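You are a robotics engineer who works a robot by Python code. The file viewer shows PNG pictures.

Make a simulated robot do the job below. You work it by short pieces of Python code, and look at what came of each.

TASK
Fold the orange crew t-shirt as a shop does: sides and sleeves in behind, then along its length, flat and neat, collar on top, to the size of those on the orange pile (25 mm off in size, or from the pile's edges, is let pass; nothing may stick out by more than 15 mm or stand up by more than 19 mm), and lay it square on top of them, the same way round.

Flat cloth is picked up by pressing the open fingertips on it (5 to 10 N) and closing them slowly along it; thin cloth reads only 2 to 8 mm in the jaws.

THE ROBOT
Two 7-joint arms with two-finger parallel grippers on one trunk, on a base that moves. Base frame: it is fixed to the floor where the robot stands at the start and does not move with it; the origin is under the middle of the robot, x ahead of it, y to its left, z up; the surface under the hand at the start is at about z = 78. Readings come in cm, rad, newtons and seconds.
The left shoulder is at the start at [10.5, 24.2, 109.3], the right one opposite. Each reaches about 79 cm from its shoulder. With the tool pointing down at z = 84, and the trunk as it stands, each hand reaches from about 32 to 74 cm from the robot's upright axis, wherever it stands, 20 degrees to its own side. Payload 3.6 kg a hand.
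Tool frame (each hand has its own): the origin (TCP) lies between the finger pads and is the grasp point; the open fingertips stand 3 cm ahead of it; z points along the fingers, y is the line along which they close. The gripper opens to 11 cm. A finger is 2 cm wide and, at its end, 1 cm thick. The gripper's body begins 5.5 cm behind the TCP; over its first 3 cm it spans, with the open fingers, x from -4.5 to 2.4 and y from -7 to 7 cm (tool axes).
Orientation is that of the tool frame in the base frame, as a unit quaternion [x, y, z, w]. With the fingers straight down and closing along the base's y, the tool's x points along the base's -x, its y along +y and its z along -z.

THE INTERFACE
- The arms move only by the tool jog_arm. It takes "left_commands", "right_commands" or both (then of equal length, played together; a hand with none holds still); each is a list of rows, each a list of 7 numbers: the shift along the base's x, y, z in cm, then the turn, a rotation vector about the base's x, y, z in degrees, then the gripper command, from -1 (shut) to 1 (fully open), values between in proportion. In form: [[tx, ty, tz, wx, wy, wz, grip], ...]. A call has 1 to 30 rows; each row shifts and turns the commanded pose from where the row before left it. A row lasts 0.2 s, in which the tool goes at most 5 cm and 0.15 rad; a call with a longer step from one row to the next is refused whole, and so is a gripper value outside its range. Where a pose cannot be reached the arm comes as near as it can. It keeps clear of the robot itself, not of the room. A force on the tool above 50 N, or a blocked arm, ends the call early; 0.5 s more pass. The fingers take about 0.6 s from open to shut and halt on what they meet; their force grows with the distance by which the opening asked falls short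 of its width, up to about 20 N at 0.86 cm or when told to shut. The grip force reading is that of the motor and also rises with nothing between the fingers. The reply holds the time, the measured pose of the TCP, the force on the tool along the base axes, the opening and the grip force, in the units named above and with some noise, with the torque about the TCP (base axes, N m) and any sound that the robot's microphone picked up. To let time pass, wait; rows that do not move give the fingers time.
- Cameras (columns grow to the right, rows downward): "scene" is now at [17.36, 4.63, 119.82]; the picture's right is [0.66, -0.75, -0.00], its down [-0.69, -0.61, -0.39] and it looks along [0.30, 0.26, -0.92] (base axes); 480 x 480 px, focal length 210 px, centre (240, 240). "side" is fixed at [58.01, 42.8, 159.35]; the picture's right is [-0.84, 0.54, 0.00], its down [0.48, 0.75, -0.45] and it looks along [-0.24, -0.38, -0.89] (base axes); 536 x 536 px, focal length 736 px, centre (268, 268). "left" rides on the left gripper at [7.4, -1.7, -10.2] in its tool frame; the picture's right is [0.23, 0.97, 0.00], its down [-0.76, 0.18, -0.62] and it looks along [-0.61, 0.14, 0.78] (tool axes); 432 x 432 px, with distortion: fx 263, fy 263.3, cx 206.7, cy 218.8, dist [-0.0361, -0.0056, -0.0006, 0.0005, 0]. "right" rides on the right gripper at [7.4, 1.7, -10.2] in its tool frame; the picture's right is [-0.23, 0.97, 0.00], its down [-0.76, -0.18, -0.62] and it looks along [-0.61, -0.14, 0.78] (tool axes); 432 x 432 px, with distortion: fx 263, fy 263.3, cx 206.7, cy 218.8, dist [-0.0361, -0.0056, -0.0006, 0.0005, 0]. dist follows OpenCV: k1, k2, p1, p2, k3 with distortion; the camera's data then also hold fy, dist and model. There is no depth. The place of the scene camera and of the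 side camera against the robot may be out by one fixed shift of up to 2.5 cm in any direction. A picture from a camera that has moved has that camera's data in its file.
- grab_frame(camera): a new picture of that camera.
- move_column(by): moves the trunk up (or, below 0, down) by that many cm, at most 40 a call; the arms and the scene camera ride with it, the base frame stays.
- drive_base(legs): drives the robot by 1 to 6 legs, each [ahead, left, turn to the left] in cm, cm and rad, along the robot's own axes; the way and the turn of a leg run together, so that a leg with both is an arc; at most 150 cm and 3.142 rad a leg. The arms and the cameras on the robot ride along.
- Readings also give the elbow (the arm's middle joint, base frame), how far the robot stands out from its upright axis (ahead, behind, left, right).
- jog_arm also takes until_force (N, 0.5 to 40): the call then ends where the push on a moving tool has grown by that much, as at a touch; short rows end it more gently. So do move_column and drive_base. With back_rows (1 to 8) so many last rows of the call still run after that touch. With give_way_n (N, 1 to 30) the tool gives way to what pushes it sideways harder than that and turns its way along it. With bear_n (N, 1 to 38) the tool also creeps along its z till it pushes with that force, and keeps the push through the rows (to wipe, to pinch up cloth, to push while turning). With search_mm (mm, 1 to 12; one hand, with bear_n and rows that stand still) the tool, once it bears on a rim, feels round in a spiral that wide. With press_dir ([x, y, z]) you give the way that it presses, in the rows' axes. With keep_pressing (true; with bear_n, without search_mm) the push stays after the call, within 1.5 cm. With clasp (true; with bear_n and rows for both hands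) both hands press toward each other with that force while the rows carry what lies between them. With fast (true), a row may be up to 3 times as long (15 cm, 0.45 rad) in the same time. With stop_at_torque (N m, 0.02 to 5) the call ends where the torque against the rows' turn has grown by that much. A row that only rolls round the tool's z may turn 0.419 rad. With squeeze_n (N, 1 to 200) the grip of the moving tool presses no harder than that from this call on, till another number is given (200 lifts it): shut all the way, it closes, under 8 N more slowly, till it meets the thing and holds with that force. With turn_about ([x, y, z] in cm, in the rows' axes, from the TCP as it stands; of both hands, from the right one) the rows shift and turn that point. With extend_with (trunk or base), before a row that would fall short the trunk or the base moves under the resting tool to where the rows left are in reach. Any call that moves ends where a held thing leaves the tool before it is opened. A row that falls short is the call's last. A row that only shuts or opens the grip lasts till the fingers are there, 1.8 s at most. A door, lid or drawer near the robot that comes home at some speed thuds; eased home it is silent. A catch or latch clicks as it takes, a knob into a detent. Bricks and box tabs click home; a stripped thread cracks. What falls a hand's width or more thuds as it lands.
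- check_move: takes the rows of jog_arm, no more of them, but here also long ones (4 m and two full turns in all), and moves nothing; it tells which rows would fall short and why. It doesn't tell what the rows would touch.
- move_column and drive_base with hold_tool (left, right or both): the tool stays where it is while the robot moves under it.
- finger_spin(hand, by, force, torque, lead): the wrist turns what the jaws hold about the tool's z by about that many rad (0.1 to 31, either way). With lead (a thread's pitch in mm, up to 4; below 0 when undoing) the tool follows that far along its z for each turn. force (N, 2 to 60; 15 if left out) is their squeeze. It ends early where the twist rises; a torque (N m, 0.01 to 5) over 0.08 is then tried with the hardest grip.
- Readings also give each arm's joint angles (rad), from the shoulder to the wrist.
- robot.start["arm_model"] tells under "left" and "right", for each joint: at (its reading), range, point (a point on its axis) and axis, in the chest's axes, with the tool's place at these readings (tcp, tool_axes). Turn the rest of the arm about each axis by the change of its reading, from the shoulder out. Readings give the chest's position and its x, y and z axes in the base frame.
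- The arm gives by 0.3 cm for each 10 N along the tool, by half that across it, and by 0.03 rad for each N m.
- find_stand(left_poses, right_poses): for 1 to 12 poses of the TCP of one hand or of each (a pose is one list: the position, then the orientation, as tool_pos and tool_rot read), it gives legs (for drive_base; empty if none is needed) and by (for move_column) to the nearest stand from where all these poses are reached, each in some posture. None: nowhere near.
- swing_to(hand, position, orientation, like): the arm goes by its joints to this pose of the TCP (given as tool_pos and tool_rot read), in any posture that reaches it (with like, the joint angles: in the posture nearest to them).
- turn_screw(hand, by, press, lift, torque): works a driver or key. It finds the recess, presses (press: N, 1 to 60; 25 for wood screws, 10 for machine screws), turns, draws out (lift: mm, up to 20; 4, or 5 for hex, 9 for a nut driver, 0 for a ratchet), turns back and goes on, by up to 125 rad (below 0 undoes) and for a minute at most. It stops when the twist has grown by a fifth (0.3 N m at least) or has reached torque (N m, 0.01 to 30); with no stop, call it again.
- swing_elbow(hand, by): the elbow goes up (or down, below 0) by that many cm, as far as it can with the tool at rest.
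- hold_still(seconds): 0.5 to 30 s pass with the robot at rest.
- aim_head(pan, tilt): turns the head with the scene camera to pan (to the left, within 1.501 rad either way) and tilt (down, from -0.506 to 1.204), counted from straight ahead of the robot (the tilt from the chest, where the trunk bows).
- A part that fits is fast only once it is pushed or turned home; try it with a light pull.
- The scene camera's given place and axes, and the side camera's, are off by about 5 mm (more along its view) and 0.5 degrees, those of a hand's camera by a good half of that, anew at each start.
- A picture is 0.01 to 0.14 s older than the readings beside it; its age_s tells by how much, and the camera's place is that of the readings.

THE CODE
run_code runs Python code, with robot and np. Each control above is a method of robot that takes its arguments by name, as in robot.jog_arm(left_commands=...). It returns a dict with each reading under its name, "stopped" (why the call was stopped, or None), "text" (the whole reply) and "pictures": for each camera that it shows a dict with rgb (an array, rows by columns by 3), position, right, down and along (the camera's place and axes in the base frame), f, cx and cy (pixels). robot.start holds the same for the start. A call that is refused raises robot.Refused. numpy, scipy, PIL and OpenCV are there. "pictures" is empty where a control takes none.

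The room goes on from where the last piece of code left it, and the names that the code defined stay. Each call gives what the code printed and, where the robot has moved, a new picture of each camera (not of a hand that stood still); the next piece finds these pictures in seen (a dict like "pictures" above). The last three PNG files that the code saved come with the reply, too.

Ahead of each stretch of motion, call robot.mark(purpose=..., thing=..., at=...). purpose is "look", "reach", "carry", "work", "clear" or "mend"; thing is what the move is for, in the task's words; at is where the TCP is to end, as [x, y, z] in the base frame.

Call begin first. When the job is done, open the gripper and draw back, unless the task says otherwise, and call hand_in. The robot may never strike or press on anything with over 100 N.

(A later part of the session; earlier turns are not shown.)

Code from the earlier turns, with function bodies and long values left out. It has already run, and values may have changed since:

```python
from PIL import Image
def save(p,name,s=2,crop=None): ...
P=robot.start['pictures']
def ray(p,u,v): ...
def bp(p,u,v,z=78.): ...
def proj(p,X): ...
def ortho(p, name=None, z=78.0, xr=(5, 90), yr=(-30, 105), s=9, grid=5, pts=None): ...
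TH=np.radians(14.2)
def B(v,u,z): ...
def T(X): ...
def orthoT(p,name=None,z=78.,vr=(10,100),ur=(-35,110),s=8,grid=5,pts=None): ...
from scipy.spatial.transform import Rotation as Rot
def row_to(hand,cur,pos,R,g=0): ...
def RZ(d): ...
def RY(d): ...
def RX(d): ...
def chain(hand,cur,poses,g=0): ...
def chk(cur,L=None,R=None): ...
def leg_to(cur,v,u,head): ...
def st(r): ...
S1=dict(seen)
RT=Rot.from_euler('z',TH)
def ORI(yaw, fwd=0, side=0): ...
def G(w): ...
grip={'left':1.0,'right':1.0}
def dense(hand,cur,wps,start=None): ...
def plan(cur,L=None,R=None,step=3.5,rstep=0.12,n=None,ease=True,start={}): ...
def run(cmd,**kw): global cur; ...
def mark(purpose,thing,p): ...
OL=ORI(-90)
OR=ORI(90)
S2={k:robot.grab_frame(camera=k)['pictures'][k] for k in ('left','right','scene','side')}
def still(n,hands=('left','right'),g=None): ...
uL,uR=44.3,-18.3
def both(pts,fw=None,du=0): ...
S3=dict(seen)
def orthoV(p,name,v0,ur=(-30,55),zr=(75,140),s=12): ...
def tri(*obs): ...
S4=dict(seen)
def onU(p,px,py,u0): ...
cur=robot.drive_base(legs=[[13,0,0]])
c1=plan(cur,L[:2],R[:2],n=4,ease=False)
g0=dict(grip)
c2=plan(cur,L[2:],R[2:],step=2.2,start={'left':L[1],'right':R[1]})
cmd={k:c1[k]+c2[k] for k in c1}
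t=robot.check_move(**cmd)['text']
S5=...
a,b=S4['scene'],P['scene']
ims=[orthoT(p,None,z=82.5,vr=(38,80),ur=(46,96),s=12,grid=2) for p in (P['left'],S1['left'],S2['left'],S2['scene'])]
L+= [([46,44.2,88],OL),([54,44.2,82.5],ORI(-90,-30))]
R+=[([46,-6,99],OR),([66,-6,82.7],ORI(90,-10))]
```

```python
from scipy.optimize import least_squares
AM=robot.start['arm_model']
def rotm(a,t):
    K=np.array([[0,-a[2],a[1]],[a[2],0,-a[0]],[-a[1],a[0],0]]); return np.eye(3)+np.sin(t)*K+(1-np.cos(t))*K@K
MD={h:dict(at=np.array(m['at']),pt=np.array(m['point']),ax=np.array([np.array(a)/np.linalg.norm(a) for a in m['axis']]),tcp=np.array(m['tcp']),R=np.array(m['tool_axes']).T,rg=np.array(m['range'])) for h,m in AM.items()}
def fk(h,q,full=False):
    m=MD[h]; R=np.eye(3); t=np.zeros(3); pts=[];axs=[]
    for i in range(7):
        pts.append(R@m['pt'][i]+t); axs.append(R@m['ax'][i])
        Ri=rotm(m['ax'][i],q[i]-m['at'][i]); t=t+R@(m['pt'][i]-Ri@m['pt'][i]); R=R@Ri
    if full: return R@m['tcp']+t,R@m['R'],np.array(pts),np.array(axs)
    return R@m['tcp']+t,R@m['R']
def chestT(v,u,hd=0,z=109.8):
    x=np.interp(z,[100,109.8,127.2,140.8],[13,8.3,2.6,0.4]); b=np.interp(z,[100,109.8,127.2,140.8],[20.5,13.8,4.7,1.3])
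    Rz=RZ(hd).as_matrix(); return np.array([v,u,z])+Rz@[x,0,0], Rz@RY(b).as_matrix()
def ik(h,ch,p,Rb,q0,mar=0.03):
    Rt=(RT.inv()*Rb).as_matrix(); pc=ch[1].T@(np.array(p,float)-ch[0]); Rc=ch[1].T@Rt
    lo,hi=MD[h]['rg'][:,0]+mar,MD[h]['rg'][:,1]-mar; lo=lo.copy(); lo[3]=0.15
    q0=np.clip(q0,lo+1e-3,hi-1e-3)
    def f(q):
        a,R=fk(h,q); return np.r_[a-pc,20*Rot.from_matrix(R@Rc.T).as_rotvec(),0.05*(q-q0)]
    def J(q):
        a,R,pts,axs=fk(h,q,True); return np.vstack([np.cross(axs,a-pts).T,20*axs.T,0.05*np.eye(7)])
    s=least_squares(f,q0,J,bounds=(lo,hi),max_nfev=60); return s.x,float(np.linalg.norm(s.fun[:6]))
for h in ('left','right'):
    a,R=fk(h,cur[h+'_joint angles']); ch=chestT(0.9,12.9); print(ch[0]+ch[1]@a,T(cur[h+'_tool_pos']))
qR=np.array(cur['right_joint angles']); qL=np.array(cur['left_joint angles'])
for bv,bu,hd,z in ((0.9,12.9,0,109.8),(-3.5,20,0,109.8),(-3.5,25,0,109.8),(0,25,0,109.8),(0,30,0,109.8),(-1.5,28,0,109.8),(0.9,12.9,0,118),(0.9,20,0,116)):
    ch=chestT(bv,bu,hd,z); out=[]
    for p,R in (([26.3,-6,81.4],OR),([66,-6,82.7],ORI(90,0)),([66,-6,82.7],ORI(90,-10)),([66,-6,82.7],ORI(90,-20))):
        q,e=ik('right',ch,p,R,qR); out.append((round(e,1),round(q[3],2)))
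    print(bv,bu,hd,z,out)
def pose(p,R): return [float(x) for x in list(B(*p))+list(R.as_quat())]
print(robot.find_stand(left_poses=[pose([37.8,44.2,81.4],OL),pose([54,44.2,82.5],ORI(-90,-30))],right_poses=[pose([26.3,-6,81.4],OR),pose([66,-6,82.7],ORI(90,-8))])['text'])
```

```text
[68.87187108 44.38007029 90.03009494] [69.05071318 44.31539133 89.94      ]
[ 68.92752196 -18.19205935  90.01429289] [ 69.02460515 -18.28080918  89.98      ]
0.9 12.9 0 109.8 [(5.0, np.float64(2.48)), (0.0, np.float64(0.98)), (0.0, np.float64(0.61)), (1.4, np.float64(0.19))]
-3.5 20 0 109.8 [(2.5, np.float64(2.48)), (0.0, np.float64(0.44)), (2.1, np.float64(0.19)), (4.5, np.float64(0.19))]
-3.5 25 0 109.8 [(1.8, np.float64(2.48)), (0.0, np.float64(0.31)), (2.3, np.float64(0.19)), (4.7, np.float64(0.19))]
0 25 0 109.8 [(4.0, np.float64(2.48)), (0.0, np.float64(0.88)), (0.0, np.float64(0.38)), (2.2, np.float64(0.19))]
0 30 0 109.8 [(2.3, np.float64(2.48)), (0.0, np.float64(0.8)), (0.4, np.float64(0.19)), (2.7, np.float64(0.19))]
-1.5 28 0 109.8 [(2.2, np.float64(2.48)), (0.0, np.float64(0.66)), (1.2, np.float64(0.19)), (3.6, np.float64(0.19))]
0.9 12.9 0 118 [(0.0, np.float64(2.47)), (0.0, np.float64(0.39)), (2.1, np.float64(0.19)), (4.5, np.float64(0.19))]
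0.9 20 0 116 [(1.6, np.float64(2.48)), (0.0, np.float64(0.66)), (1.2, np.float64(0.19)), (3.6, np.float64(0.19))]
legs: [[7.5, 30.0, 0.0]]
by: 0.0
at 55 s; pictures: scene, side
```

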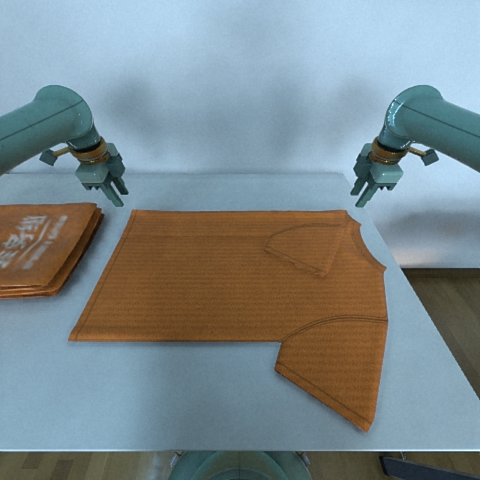

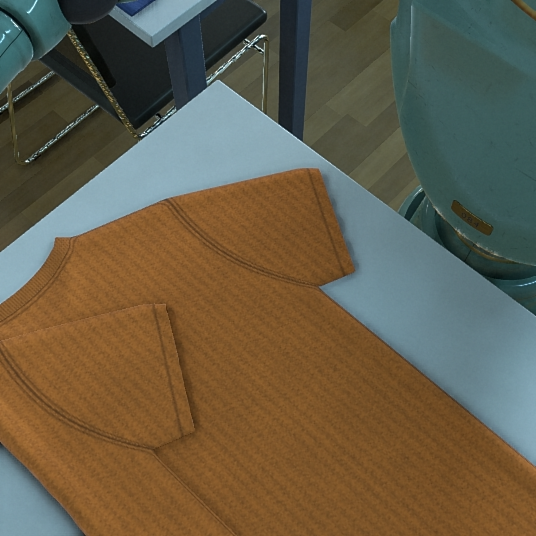

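```python
for bv,bu,hd,z in ((0.9,34,0,109.8),(0.9,37,0,109.8),(0.9,39,0,109.8),(0.9,41,0,109.8),(1.5,40,0,109.8),(0.5,40,5,109.8)):
    ch=chestT(bv,bu,hd,z); out=[]
    for p,R in (([26.3,-6,81.4],OR),([26.3,-6,87],OR),([66,-6,82.7],ORI(90,0)),([66,-6,82.7],ORI(90,-5)),([66,-6,82.7],ORI(90,-10,15))):
        q,e=ik('right',ch,p,R,qR); out.append((round(e,1),float(round(q[3],2)),float(round(q[4],2))))
    for p,R in (([37.8,44.2,81.4],OL),([54,44.2,82.5],ORI(-90,-30))):
        q,e=ik('left',ch,p,R,qL); out.append((round(e,1),float(round(q[3],2))))
    print(bv,bu,hd,z,out)
s=S3['scene']
print('left leg foot',T(bp(s,95,368,0)).round(0),'right leg foot',T(bp(s,296,370,0)).round(0),'other leg',T(bp(s,338,398,0)).round(0),'other table corner',T(bp(s,402,352,76)).round(0),T(bp(s,447,470,76)).round(0),'chair',T(bp(s,343,365,0)).round(0),T(bp(s,372,455,0)).round(0),'wall foot',T(bp(s,92,350,0)).round(0),T(bp(s,40,470,0)).round(0))
s=S2['scene']
print('wheels',[T(bp(s,a,b,6)).round(0) for a,b in ((170,460),(192,441),(285,441),(308,460))],'base front',T(bp(s,240,436,15)).round(0))
s=P['side']
for px in ((338,60),(345,120),(365,165),(400,192),(440,202)):
    d=ray(s,*px); o=np.array(s['position']); k=-(o[:2]@d[:2])/(d[:2]@d[:2]); print(px,'closest to axis',(o+k*d).round(1))
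```

```text
0.9 34 0 109.8 [(1.0, 2.48, 1.75), (2.1, 2.48, 2.26), (0.0, 0.79, 2.02), (0.0, 0.57, 2.07), (1.5, 0.19, 2.35), (0.0, 2.24), (0.0, 1.02)]
0.9 37 0 109.8 [(0.0, 2.45, 1.7), (0.4, 2.48, 2.03), (0.0, 0.68, 2.01), (0.0, 0.35, 2.05), (2.3, 0.19, 2.34), (0.0, 2.18), (0.0, 0.95)]
0.9 39 0 109.8 [(0.0, 2.4, 1.73), (0.0, 2.45, 1.99), (0.0, 0.57, 2.01), (0.3, 0.19, 2.05), (2.8, 0.19, 2.33), (0.0, 2.14), (0.0, 0.89)]
0.9 41 0 109.8 [(0.0, 2.34, 1.76), (0.0, 2.39, 2.01), (0.0, 0.41, 2.01), (0.9, 0.19, 2.04), (3.4, 0.19, 2.32), (0.0, 2.09), (0.0, 0.81)]
1.5 40 0 109.8 [(0.0, 2.38, 1.74), (0.0, 2.43, 2.0), (0.0, 0.6, 2.01), (0.2, 0.2, 2.05), (2.7, 0.19, 2.33), (0.0, 2.14), (0.0, 0.91)]
0.5 40 5 109.8 [(0.0, 2.37, 1.74), (0.0, 2.42, 2.0), (0.0, 0.69, 2.03), (0.0, 0.41, 2.06), (2.3, 0.19, 2.28), (0.0, 2.02), (0.0, 0.48)]
left leg foot [ 27. 105.   0.] right leg foot [ 25. -23.   0.] other leg [ 11. -45.   0.] other table corner [ 18. -42.  76.] [ -9. -39.  76.] chair [ 28. -53.   0.] [-12. -55.   0.] wall foot [ 37. 111.   0.] [-17. 112.   0.]
wheels [array([-1., 40.,  6.]), array([ 5., 32.,  6.]), array([ 5., -5.,  6.]), array([ -1., -13.,   6.])] base front [ 6. 13. 15.]
(338, 60) closest to axis [ 12.7 -10.7  84.1]
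(345, 120) closest to axis [10.8 -9.7 71.2]
(365, 165) closest to axis [ 7.2 -7.3 59.7]
(400, 192) closest to axis [ 2.2 -2.7 53.4]
(440, 202) closest to axis [-1.9  2.8 54.1]
at 55 s; pictures: none, as the robot has not moved
```

```python
mark('reach','orange crew t-shirt, near sleeve tip and hem corner',(26.3,-6,86))
cur=robot.drive_base(legs=[leg_to(cur,0.8,39,TH)]); st(cur)
L=[([52,54,91],ORI(-90,4),G(3)),([37.8,44.2,86.5],OL,G(2.8))]
R=[([46,-3,91],ORI(90,4),G(3)),([26.4,-6.2,86.5],OR,G(2.8))]
cmd=plan(cur,L,R,step=4); t=robot.check_move(**cmd)['text']; print(t)
if t.startswith('every'):
    run(cmd)
    S6={k:robot.grab_frame(camera=k)['pictures'][k] for k in ('left','right','scene','side')}
    orthoT(S6['left'],'a.png',z=78.6,vr=(25,60),ur=(28,56),s=24,grid=2,pts=[T(cur['left_tool_pos'])])
    orthoT(S6['right'],'b.png',z=78.6,vr=(15,45),ur=(-18,12),s=24,grid=2,pts=[T(cur['right_tool_pos'])])
    orthoT(S6['scene'],'c.png',z=78.6,vr=(15,85),ur=(-30,95),s=10)
```

```text
t 57.1 stopped None base vu [ 1.  39.2] head 0.2 chest [  9.3  39.6 109.8] travel [-21.1, 55.2]
  left [68.9  71.37 89.96] F [ 0.1 -0.2  0.1] w 3.31 gf 0.0 q [ 1.72  0.6  -1.38  0.99  1.95 -1.82 -0.62] elb [ 38.  79. 107.]
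  right [69.29  8.77 90.02] F [0.  0.2 0.3] w 3.34 gf 0.1 q [ 1.76  0.59 -1.47  0.97  2.   -1.78 -0.63] elb [ 39.   1. 108.]
every row is in reach
t 60.4 stopped None base vu [ 1.  39.2] head 0.2 chest [  9.3  39.6 109.7] travel [-21.1, 55.2]
  left [37.78 44.24 86.5 ] F [ 0.   0.  -0.1] w 2.74 gf 0.0 q [ 1.8   0.38 -1.7   2.17  2.04 -1.78  0.78] elb [ 41.  73. 109.]
  right [26.35 -6.22 86.59] F [-0.  -0.4  0.5] w 2.74 gf 0.0 q [ 1.72  2.09 -1.67  2.43  1.98 -1.7  -0.7 ] elb [ -1. -13. 110.]
at 60 s; pictures: scene, right, left, side, a.png, b.png, c.png
```

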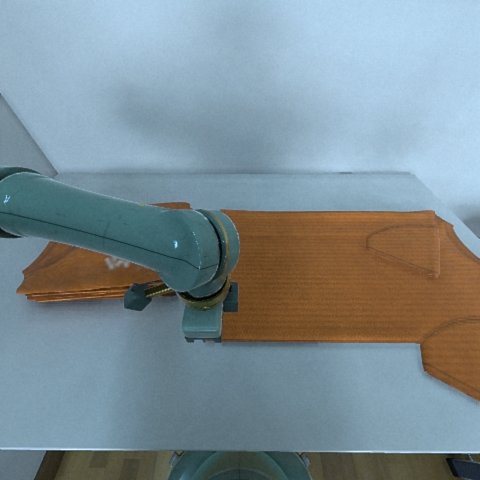

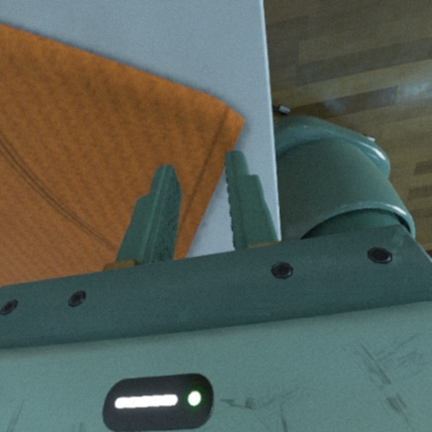

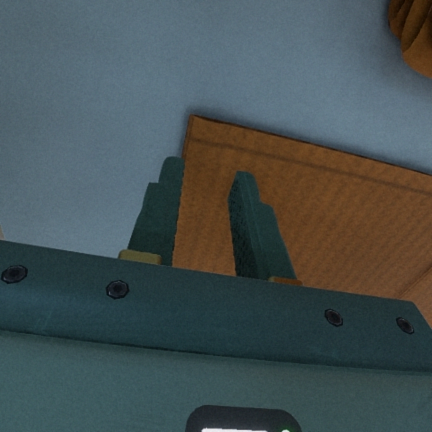

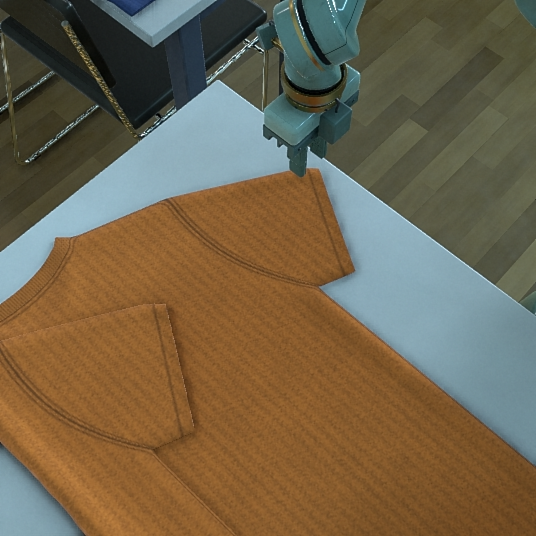

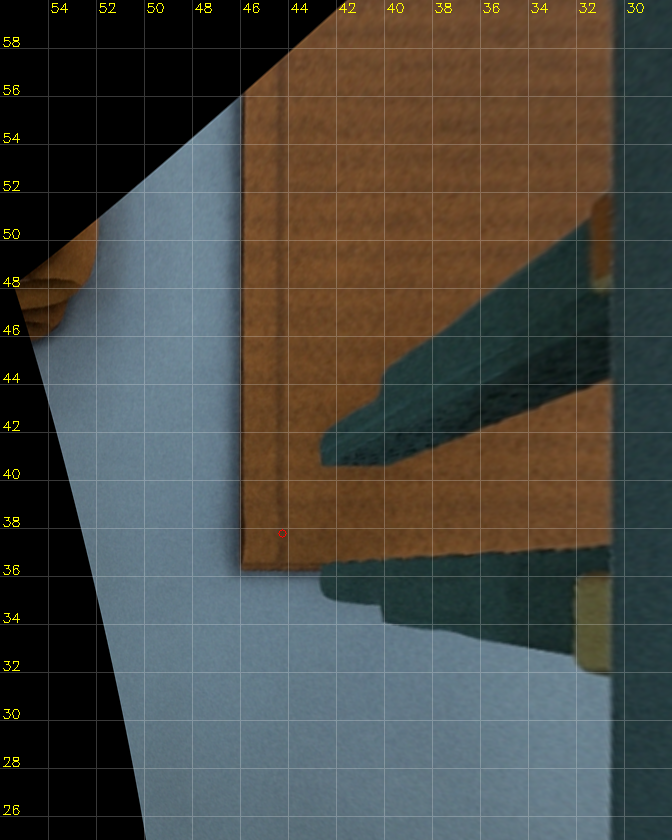

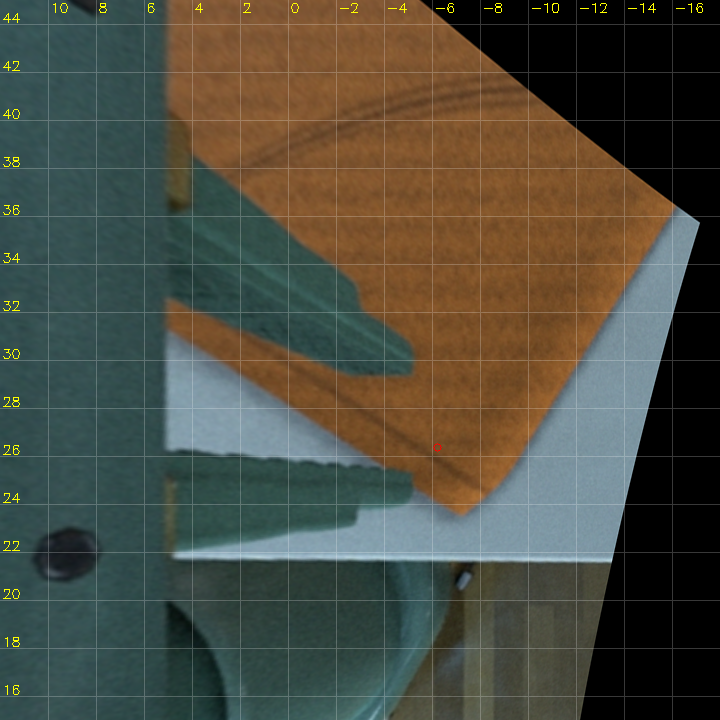

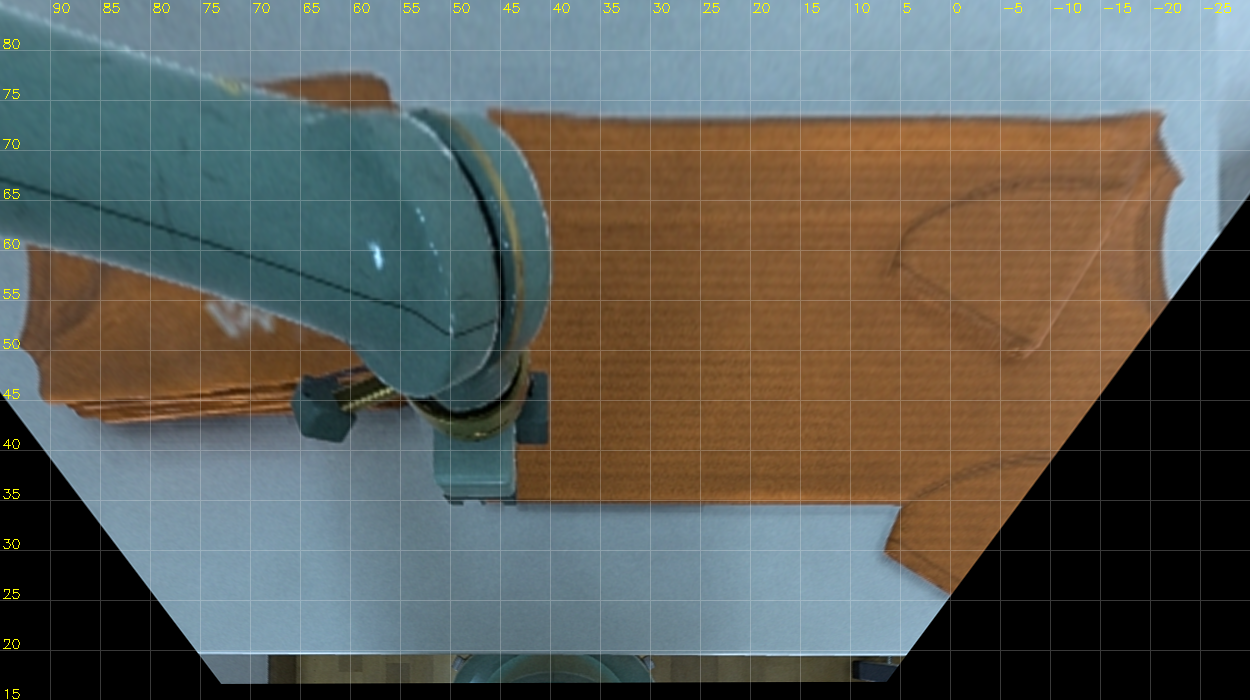

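```python
run(plan(cur,L=[([38.7,44.2,81.9],OL)],R=[([26.4,-7.0,81.9],OR)],step=2.2))
run(still(5),bear_n=7); print(cur['left_ft_torque'],cur['right_ft_torque'])
def pinch_rows(shift,n=7,hands=('left','right')):
    c=still(n,hands,g=-1)
    for h in hands:
        w=(grip[h]+1)*5.5; k=max(1,int(round(n*(w-0.6)/w)))
        for i in range(k): c[h+'_commands'][i][0:3]=[float(x) for x in B(*shift[h])/k]
        c[h+'_commands'].append([0,0,0,0,0,0,-1])
    return c
run(pinch_rows({'left':(1.05,0,0),'right':(1.05,0,0)}),bear_n=7)
```

```text
t 61.8 stopped None base vu [ 1.  39.2] head 0.2 chest [  9.3  39.5 109.7] travel [-21.1, 55.2]
  left [38.71 44.13 81.88] F [ 0.2 -0.1 -0.2] w 2.74 gf 0.0 q [ 1.68  0.38 -1.73  2.1   1.9  -1.74  0.71] elb [ 41.  73. 105.]
  right [26.46 -6.94 81.85] F [ 0.3 -0.2  0.6] w 2.74 gf 0.1 q [ 1.74  2.05 -1.87  2.37  1.79 -1.55 -0.77] elb [ -1. -14. 109.]
t 63.0 stopped None base vu [ 1.  39.2] head 0.2 chest [  9.2  39.6 109.7] travel [-21.1, 55.2]
  left [38.7  44.14 81.51] F [0.3 0.5 7.5] w 2.7 gf 0.1 q [ 1.67  0.38 -1.74  2.1   1.88 -1.74  0.71] elb [ 41.  73. 105.]
  right [26.39 -6.95 81.38] F [-0.8  0.5  9. ] w 2.74 gf 0.1 q [ 1.74  2.05 -1.89  2.36  1.76 -1.52 -0.78] elb [ -0. -14. 109.]
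[0.03, -0.05, 0.01] [-0.06, -0.07, 0.0]
t 69.6 stopped None base vu [ 1.  39.2] head 0.2 chest [  9.3  39.6 109.7] travel [-21.1, 55.2]
  left [39.65 44.1  81.51] F [-0.8  0.6  6.3] w 0.0 gf 15.9 q [ 1.67  0.38 -1.73  2.07  1.89 -1.74  0.66] elb [ 41.  73. 105.]
  right [27.43 -6.94 81.36] F [-1.9 -0.   7. ] w 0.27 gf 2.5 q [ 1.74  2.   -1.87  2.34  1.78 -1.53 -0.76] elb [  1. -14. 109.]
at 70 s; pictures: scene, right, left, side
```

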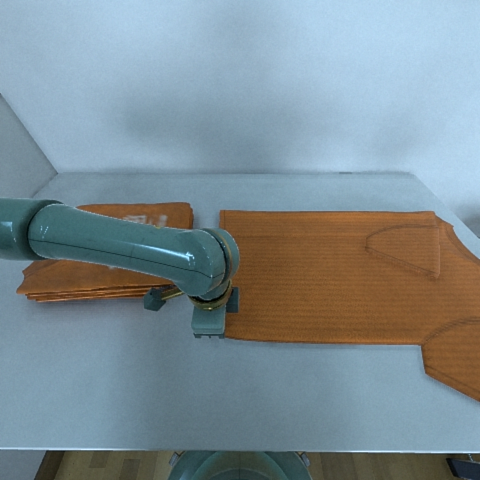

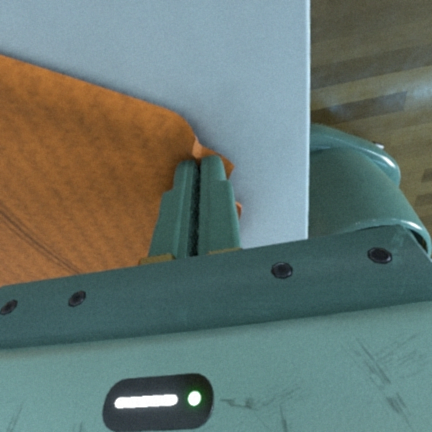

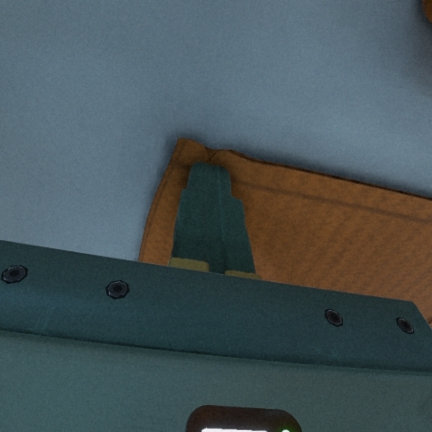

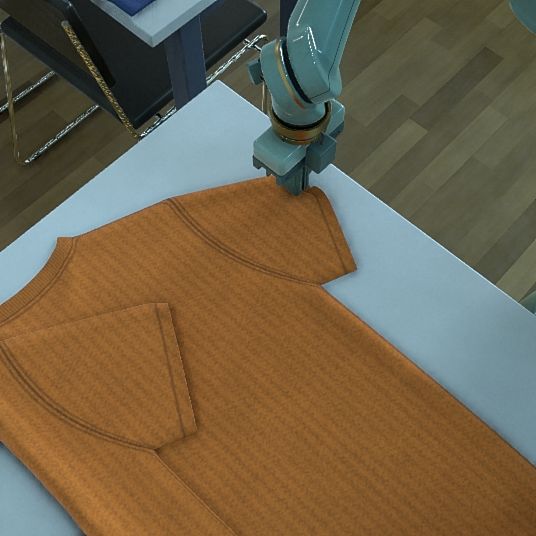

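```python
S7=dict(seen)
save(seen['left'],'a.png',6,(120,110,300,280)); save(seen['right'],'b.png',6,(120,100,300,270)); save(seen['side'],'c.png',6,(230,140,380,290))
print(cur['left_ft_torque'],cur['right_ft_torque'])
```

```text
[0.05, 0.02, 0.0] [-0.01, 0.01, 0.0]
at 70 s; pictures: a.png, b.png, c.png
```

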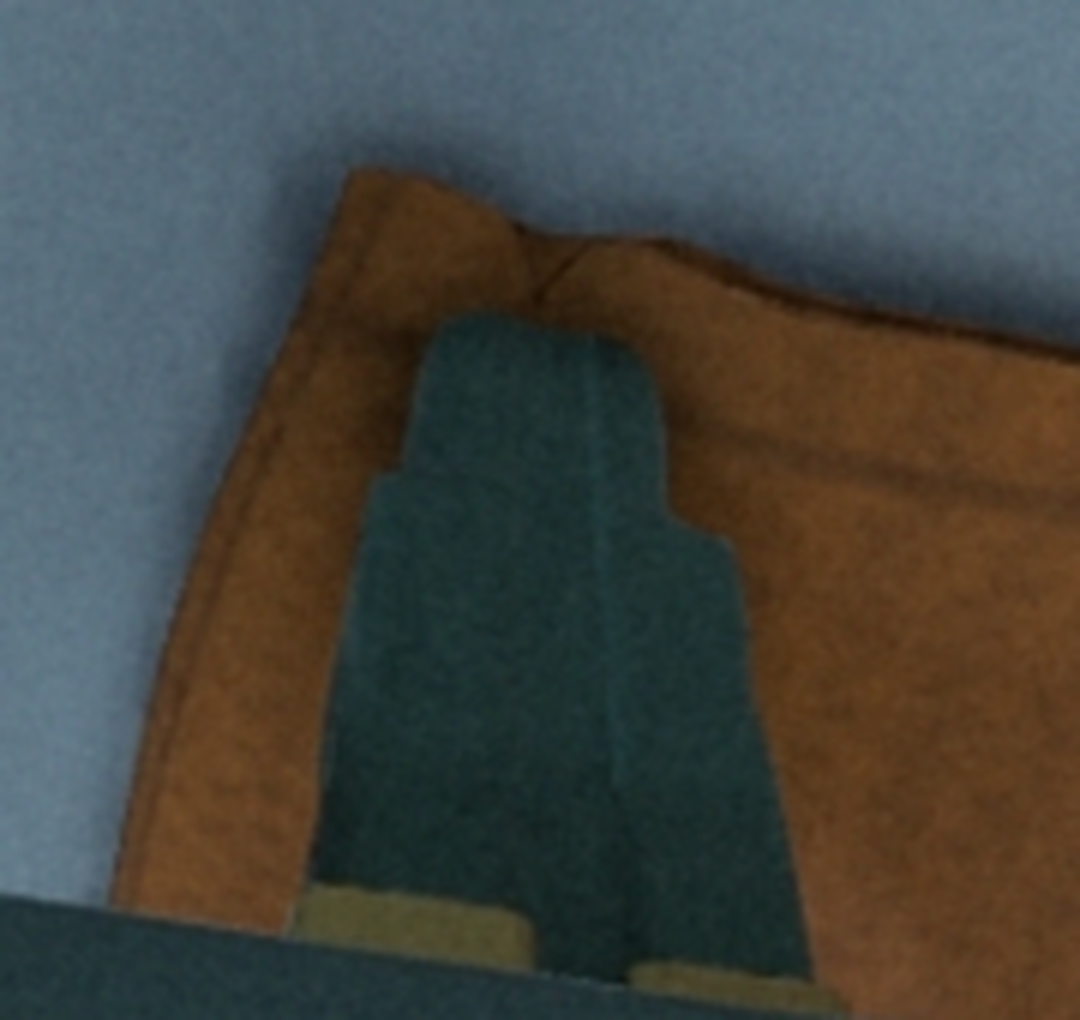

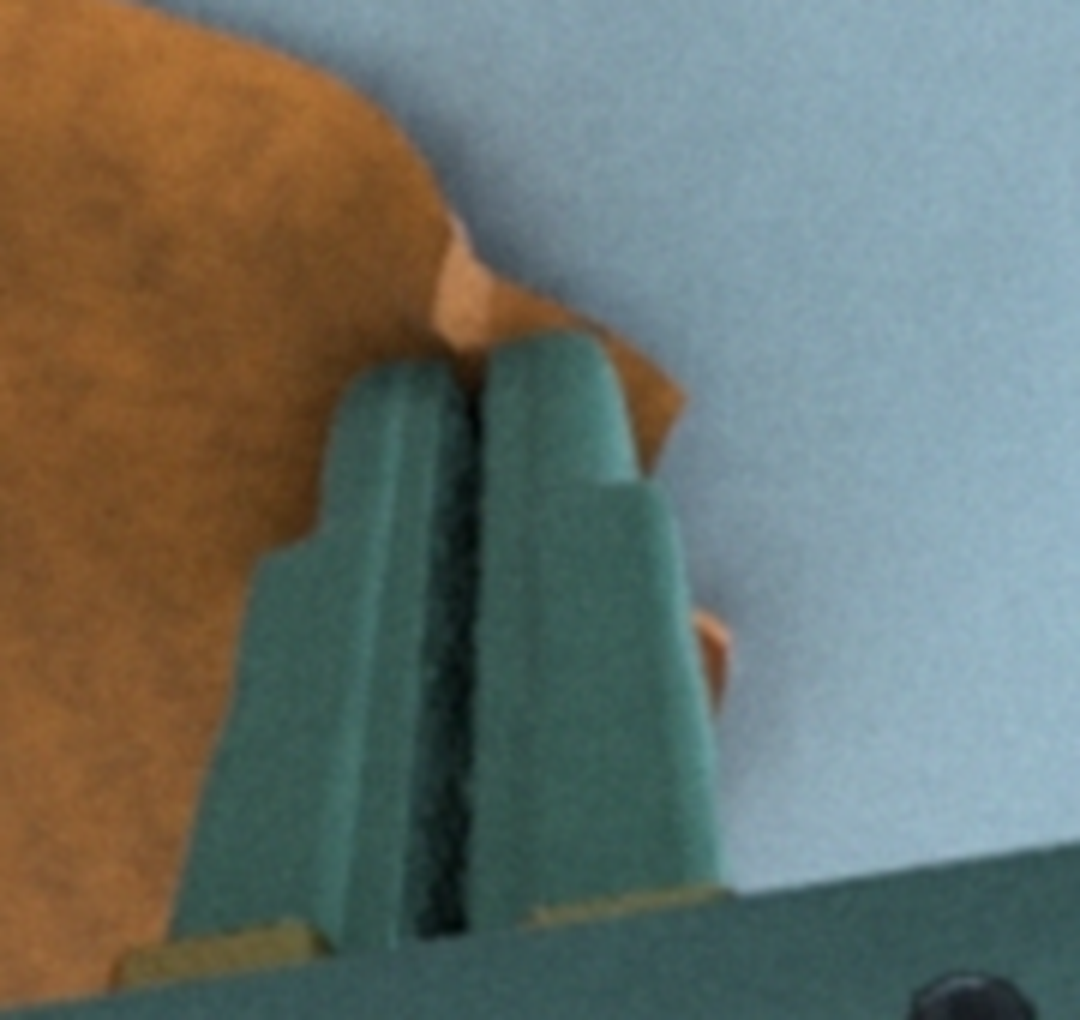

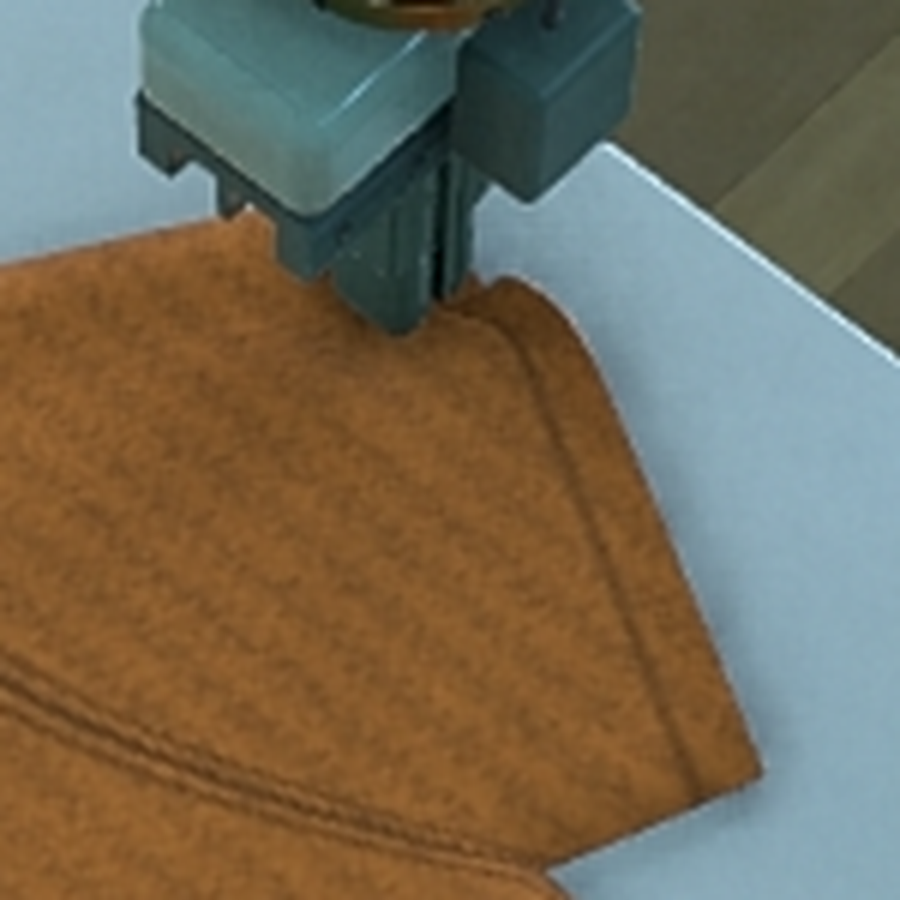

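```python
mark('mend','orange crew t-shirt, near hem corner',(39.6,44,81.5))
rows=[list(B(-0.2,0,0.2))+[0,0,0,G(1.2)],list(B(-0.2,0,0.3))+[0,0,0,G(2.6)],list(B(0.3,-0.1,0.8))+[0,0,0,G(4.4)]]
run({'left_commands':[[float(x) for x in r] for r in rows]})
p=robot.grab_frame(camera='left')['pictures']['left']
orthoT(p,'a.png',z=78.7,vr=(30,52),ur=(34,52),s=36,grid=1,pts=[T(cur['left_tool_pos'])])
```

```text
t 70.6 stopped None base vu [ 1.  39.2] head 0.2 chest [  9.3  39.6 109.7] travel [-21.0, 55.3]
  left [39.58 44.06 82.6 ] F [-0.  -0.1  0. ] w 4.41 gf 0.1 q [ 1.7   0.38 -1.72  2.08  1.92 -1.74  0.68] elb [ 41.  73. 106.]
  right [27.44 -6.94 81.36] F [-1.9 -0.   7.4] w 0.27 gf 2.6 q [ 1.74  2.   -1.87  2.34  1.78 -1.53 -0.76] elb [  1. -14. 109.]
at 71 s; pictures: scene, left, side, a.png
```

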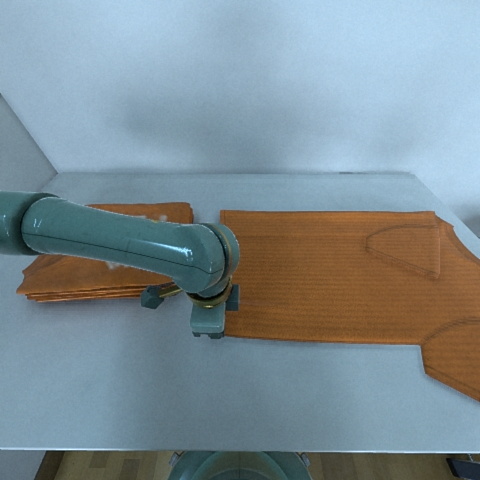

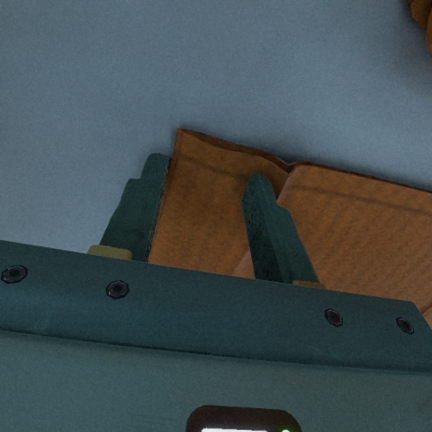

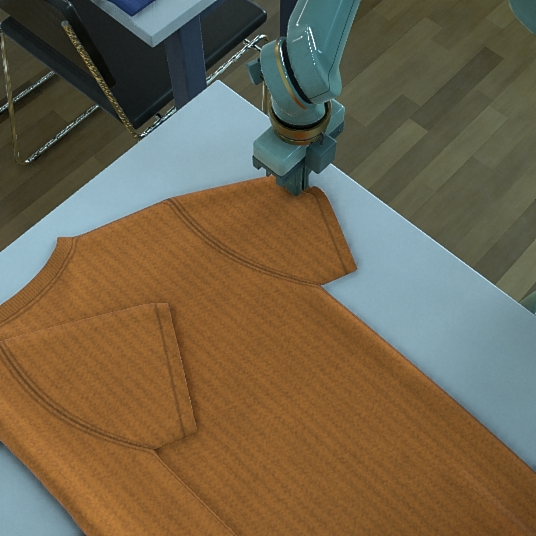

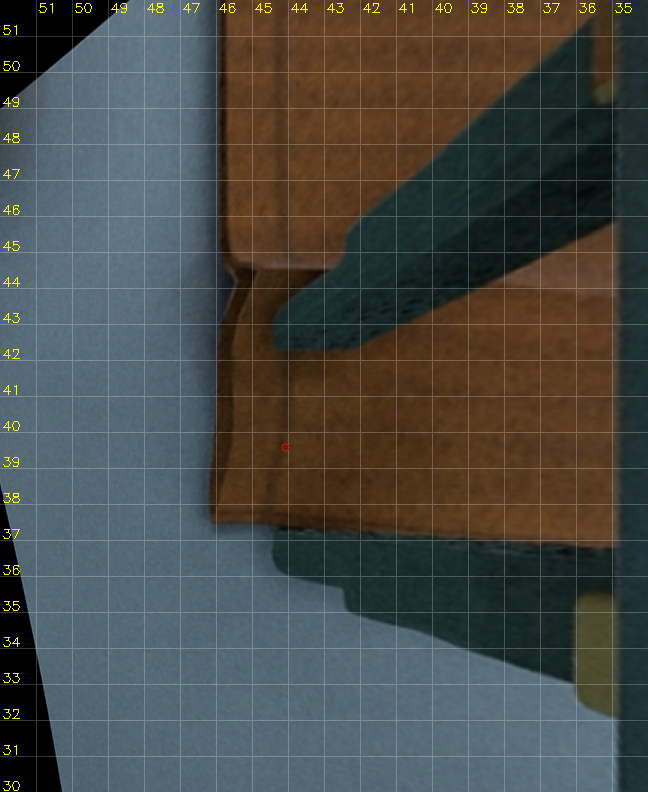

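```python
run(plan(cur,L=[([40.5,44.0,81.9],OL)],n=2,ease=False))
run(still(4,('left',)),bear_n=7); print(cur['left_ft_torque'])
run(pinch_rows({'left':(0.6,0,0)},hands=('left',)),bear_n=7)
```

```text
t 71.6 stopped None base vu [ 1.  39.2] head 0.2 chest [  9.3  39.6 109.7] travel [-21.0, 55.3]
  left [40.55 44.05 81.86] F [-0.2 -0.   0.1] w 4.41 gf 0.1 q [ 1.69  0.38 -1.72  2.04  1.92 -1.74  0.65] elb [ 41.  73. 105.]
  right [27.44 -6.94 81.36] F [-1.6  0.1  7.9] w 0.27 gf 3.1 q [ 1.74  2.   -1.87  2.34  1.78 -1.53 -0.76] elb [  1. -14. 109.]
t 72.6 stopped None base vu [ 1.  39.2] head 0.2 chest [  9.3  39.6 109.7] travel [-21.0, 55.3]
  left [40.61 44.03 81.53] F [-0.7 -0.1  6.2] w 4.41 gf 0.0 q [ 1.68  0.38 -1.73  2.04  1.9  -1.74  0.65] elb [ 41.  73. 105.]
  right [27.44 -6.94 81.36] F [-1.3  0.1  7.7] w 0.27 gf 2.9 q [ 1.74  2.   -1.87  2.34  1.78 -1.53 -0.76] elb [  1. -14. 109.]
[0.02, -0.18, -0.01]
t 79.2 stopped None base vu [ 1.  39.2] head 0.2 chest [  9.3  39.6 109.7] travel [-21.0, 55.3]
  left [41.13 44.   81.49] F [-1.5  0.7  8.8] w 0.68 gf 3.5 q [ 1.68  0.38 -1.72  2.02  1.9  -1.74  0.62] elb [ 41.  73. 105.]
  right [27.44 -6.94 81.36] F [-0.9 -0.1  6.5] w 0.27 gf 3.3 q [ 1.74  2.   -1.87  2.34  1.78 -1.53 -0.76] elb [  1. -14. 109.]
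at 79 s; pictures: scene, left, side
```

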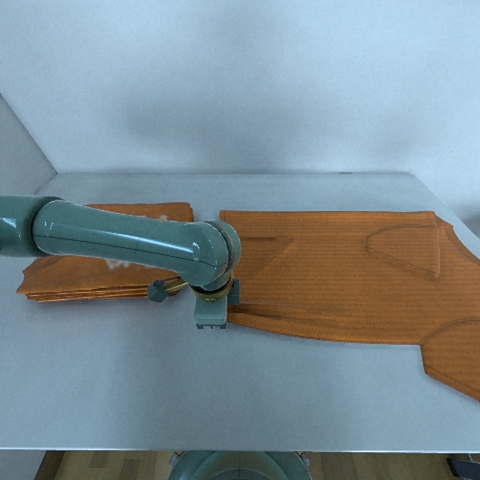

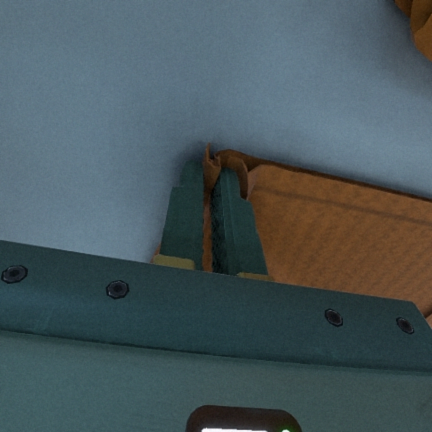

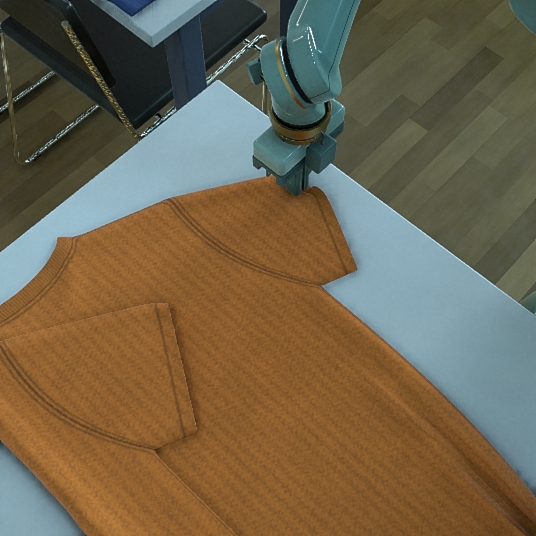

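```python
S8=dict(seen)
save(seen['left'],'a.png',5,(140,110,380,280)); save(seen['scene'],'b.png',5,(190,195,400,360))
orthoT(seen['scene'],'c.png',z=78.7,vr=(25,80),ur=(-25,55),s=14)
```

```text
at 79 s; pictures: a.png, b.png, c.png
```

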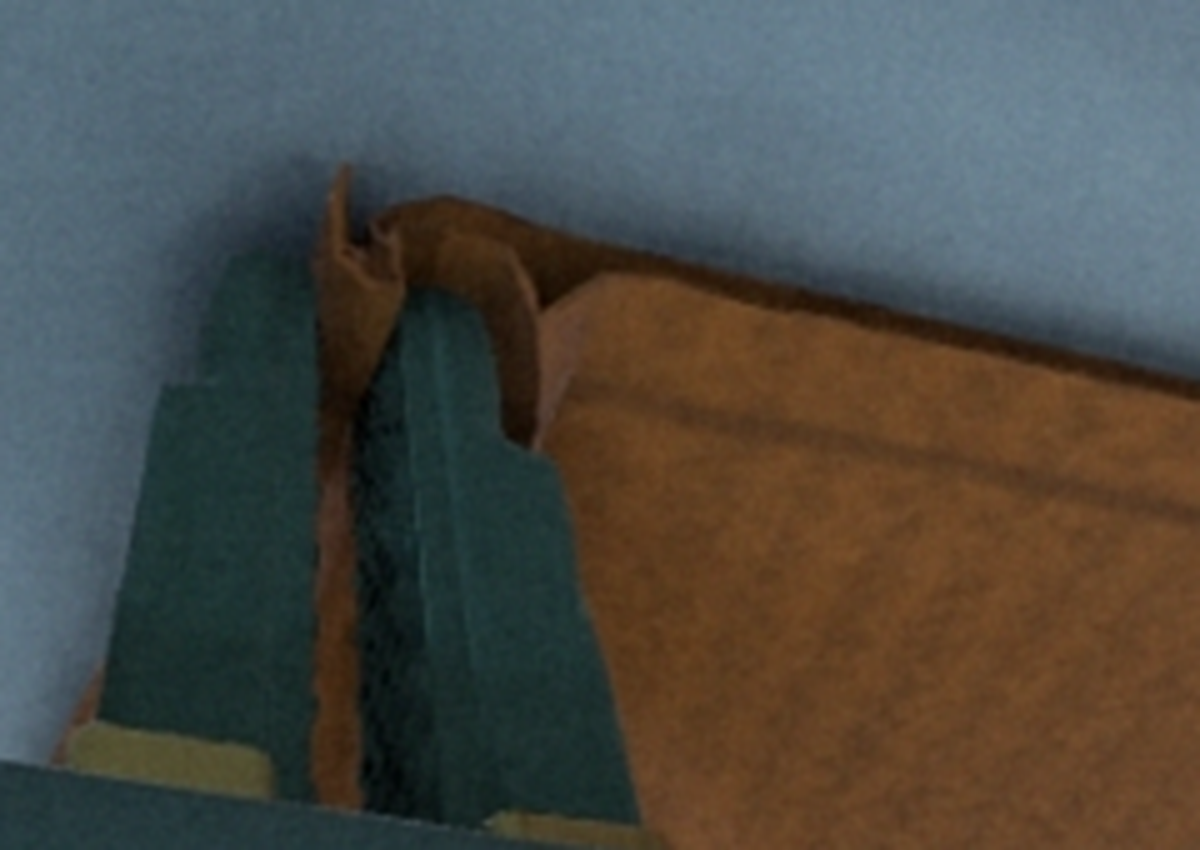

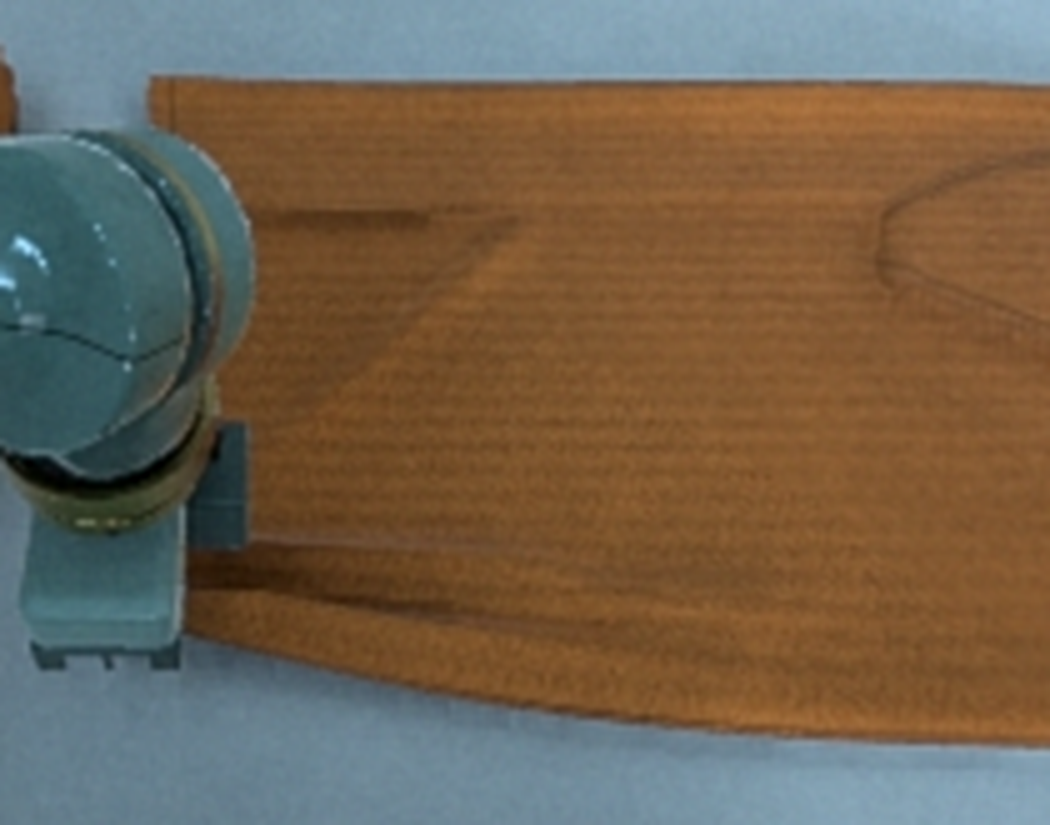

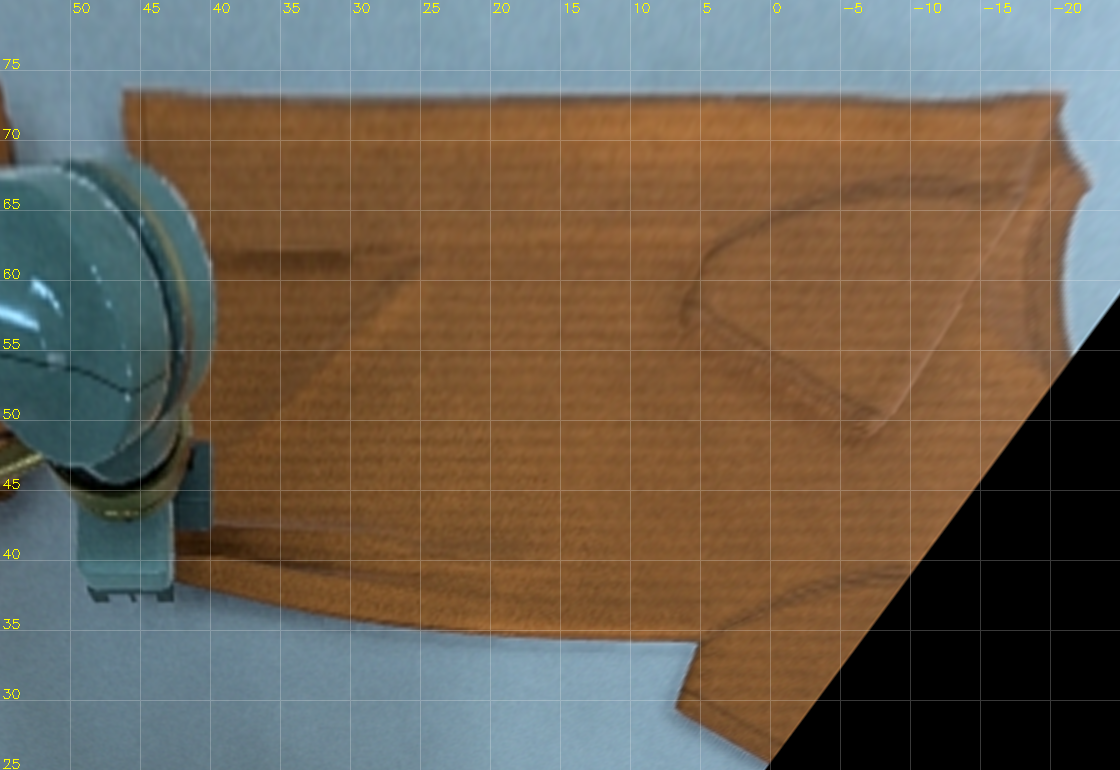

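```python
def tip2tcp(p,R,d=3.0): return np.array(p,float)-d*T(R.apply([0,0,1]))
def arc(c,e=1.5): return (1-abs(c)**e)**(1/e)
def fold2(cs):
    L=[];R=[]
    for c in cs:
        s=(c+1)/2
        Rl=ORI(-90,-32*max(0,(s-0.3)/0.7)); Rr=ORI(90,-2*s-10*np.sin(np.pi*s)*s)
        L.append((tip2tcp([41.1+(51.3-41.1)*s,44.1+0.2*s,78.5+1.5*s+5.0*arc(c)],Rl),Rl))
        R.append((tip2tcp([27.44+(65.85-27.44)*s,-6.94,78.4+1.7*s+16.8*arc(c)],Rr),Rr))
    return L,R
L,R=fold2([-0.95,-0.8,-0.55,-0.28,0,0.28,0.55,0.8,0.95,1])
print(robot.check_move(**plan(cur,L,R,step=2.2))['text'])
```

```text
every row is in reach
at 79 s; pictures: scene, side
```

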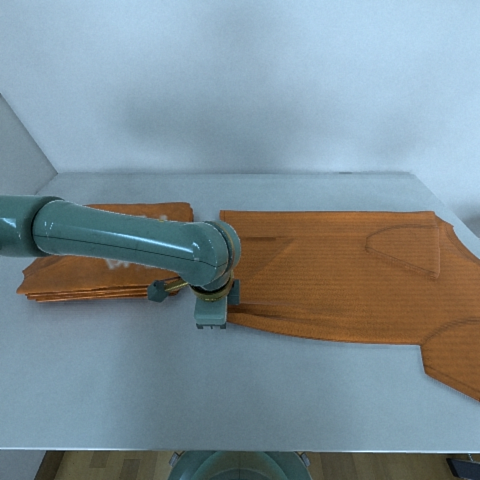

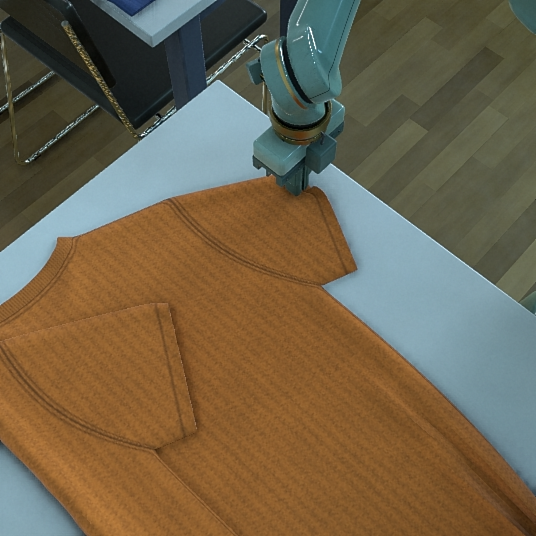

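```python
mark('work','orange crew t-shirt, fold the second side and sleeve in',(46.6,-6.9,99))
L,R=fold2([-0.95,-0.8,-0.55,-0.28,0.0])
L=[(p+[0,0,0.3],r) for p,r in L]; R=[(p+[0,0,0.3],r) for p,r in R]
run(plan(cur,L,R,step=2.0))
```

```text
t 82.8 stopped None base vu [ 1.  39.2] head 0.2 chest [  9.3  39.5 109.8] travel [-21.0, 55.3]
  left [46.71 44.2  87.16] F [-0.4 -0.2 -0.1] w 0.46 gf 19.8 q [ 1.78  0.35 -1.64  1.73  2.27 -1.85  0.38] elb [ 41.  72. 108.]
  right [47.06 -7.01 99.19] F [ 0.1 -0.  -0.2] w 0.15 gf 19.9 q [ 1.82  1.32 -1.3   1.67  2.65 -2.54 -0.18] elb [ 22. -14. 110.]
at 83 s; pictures: scene, right, left, side
```

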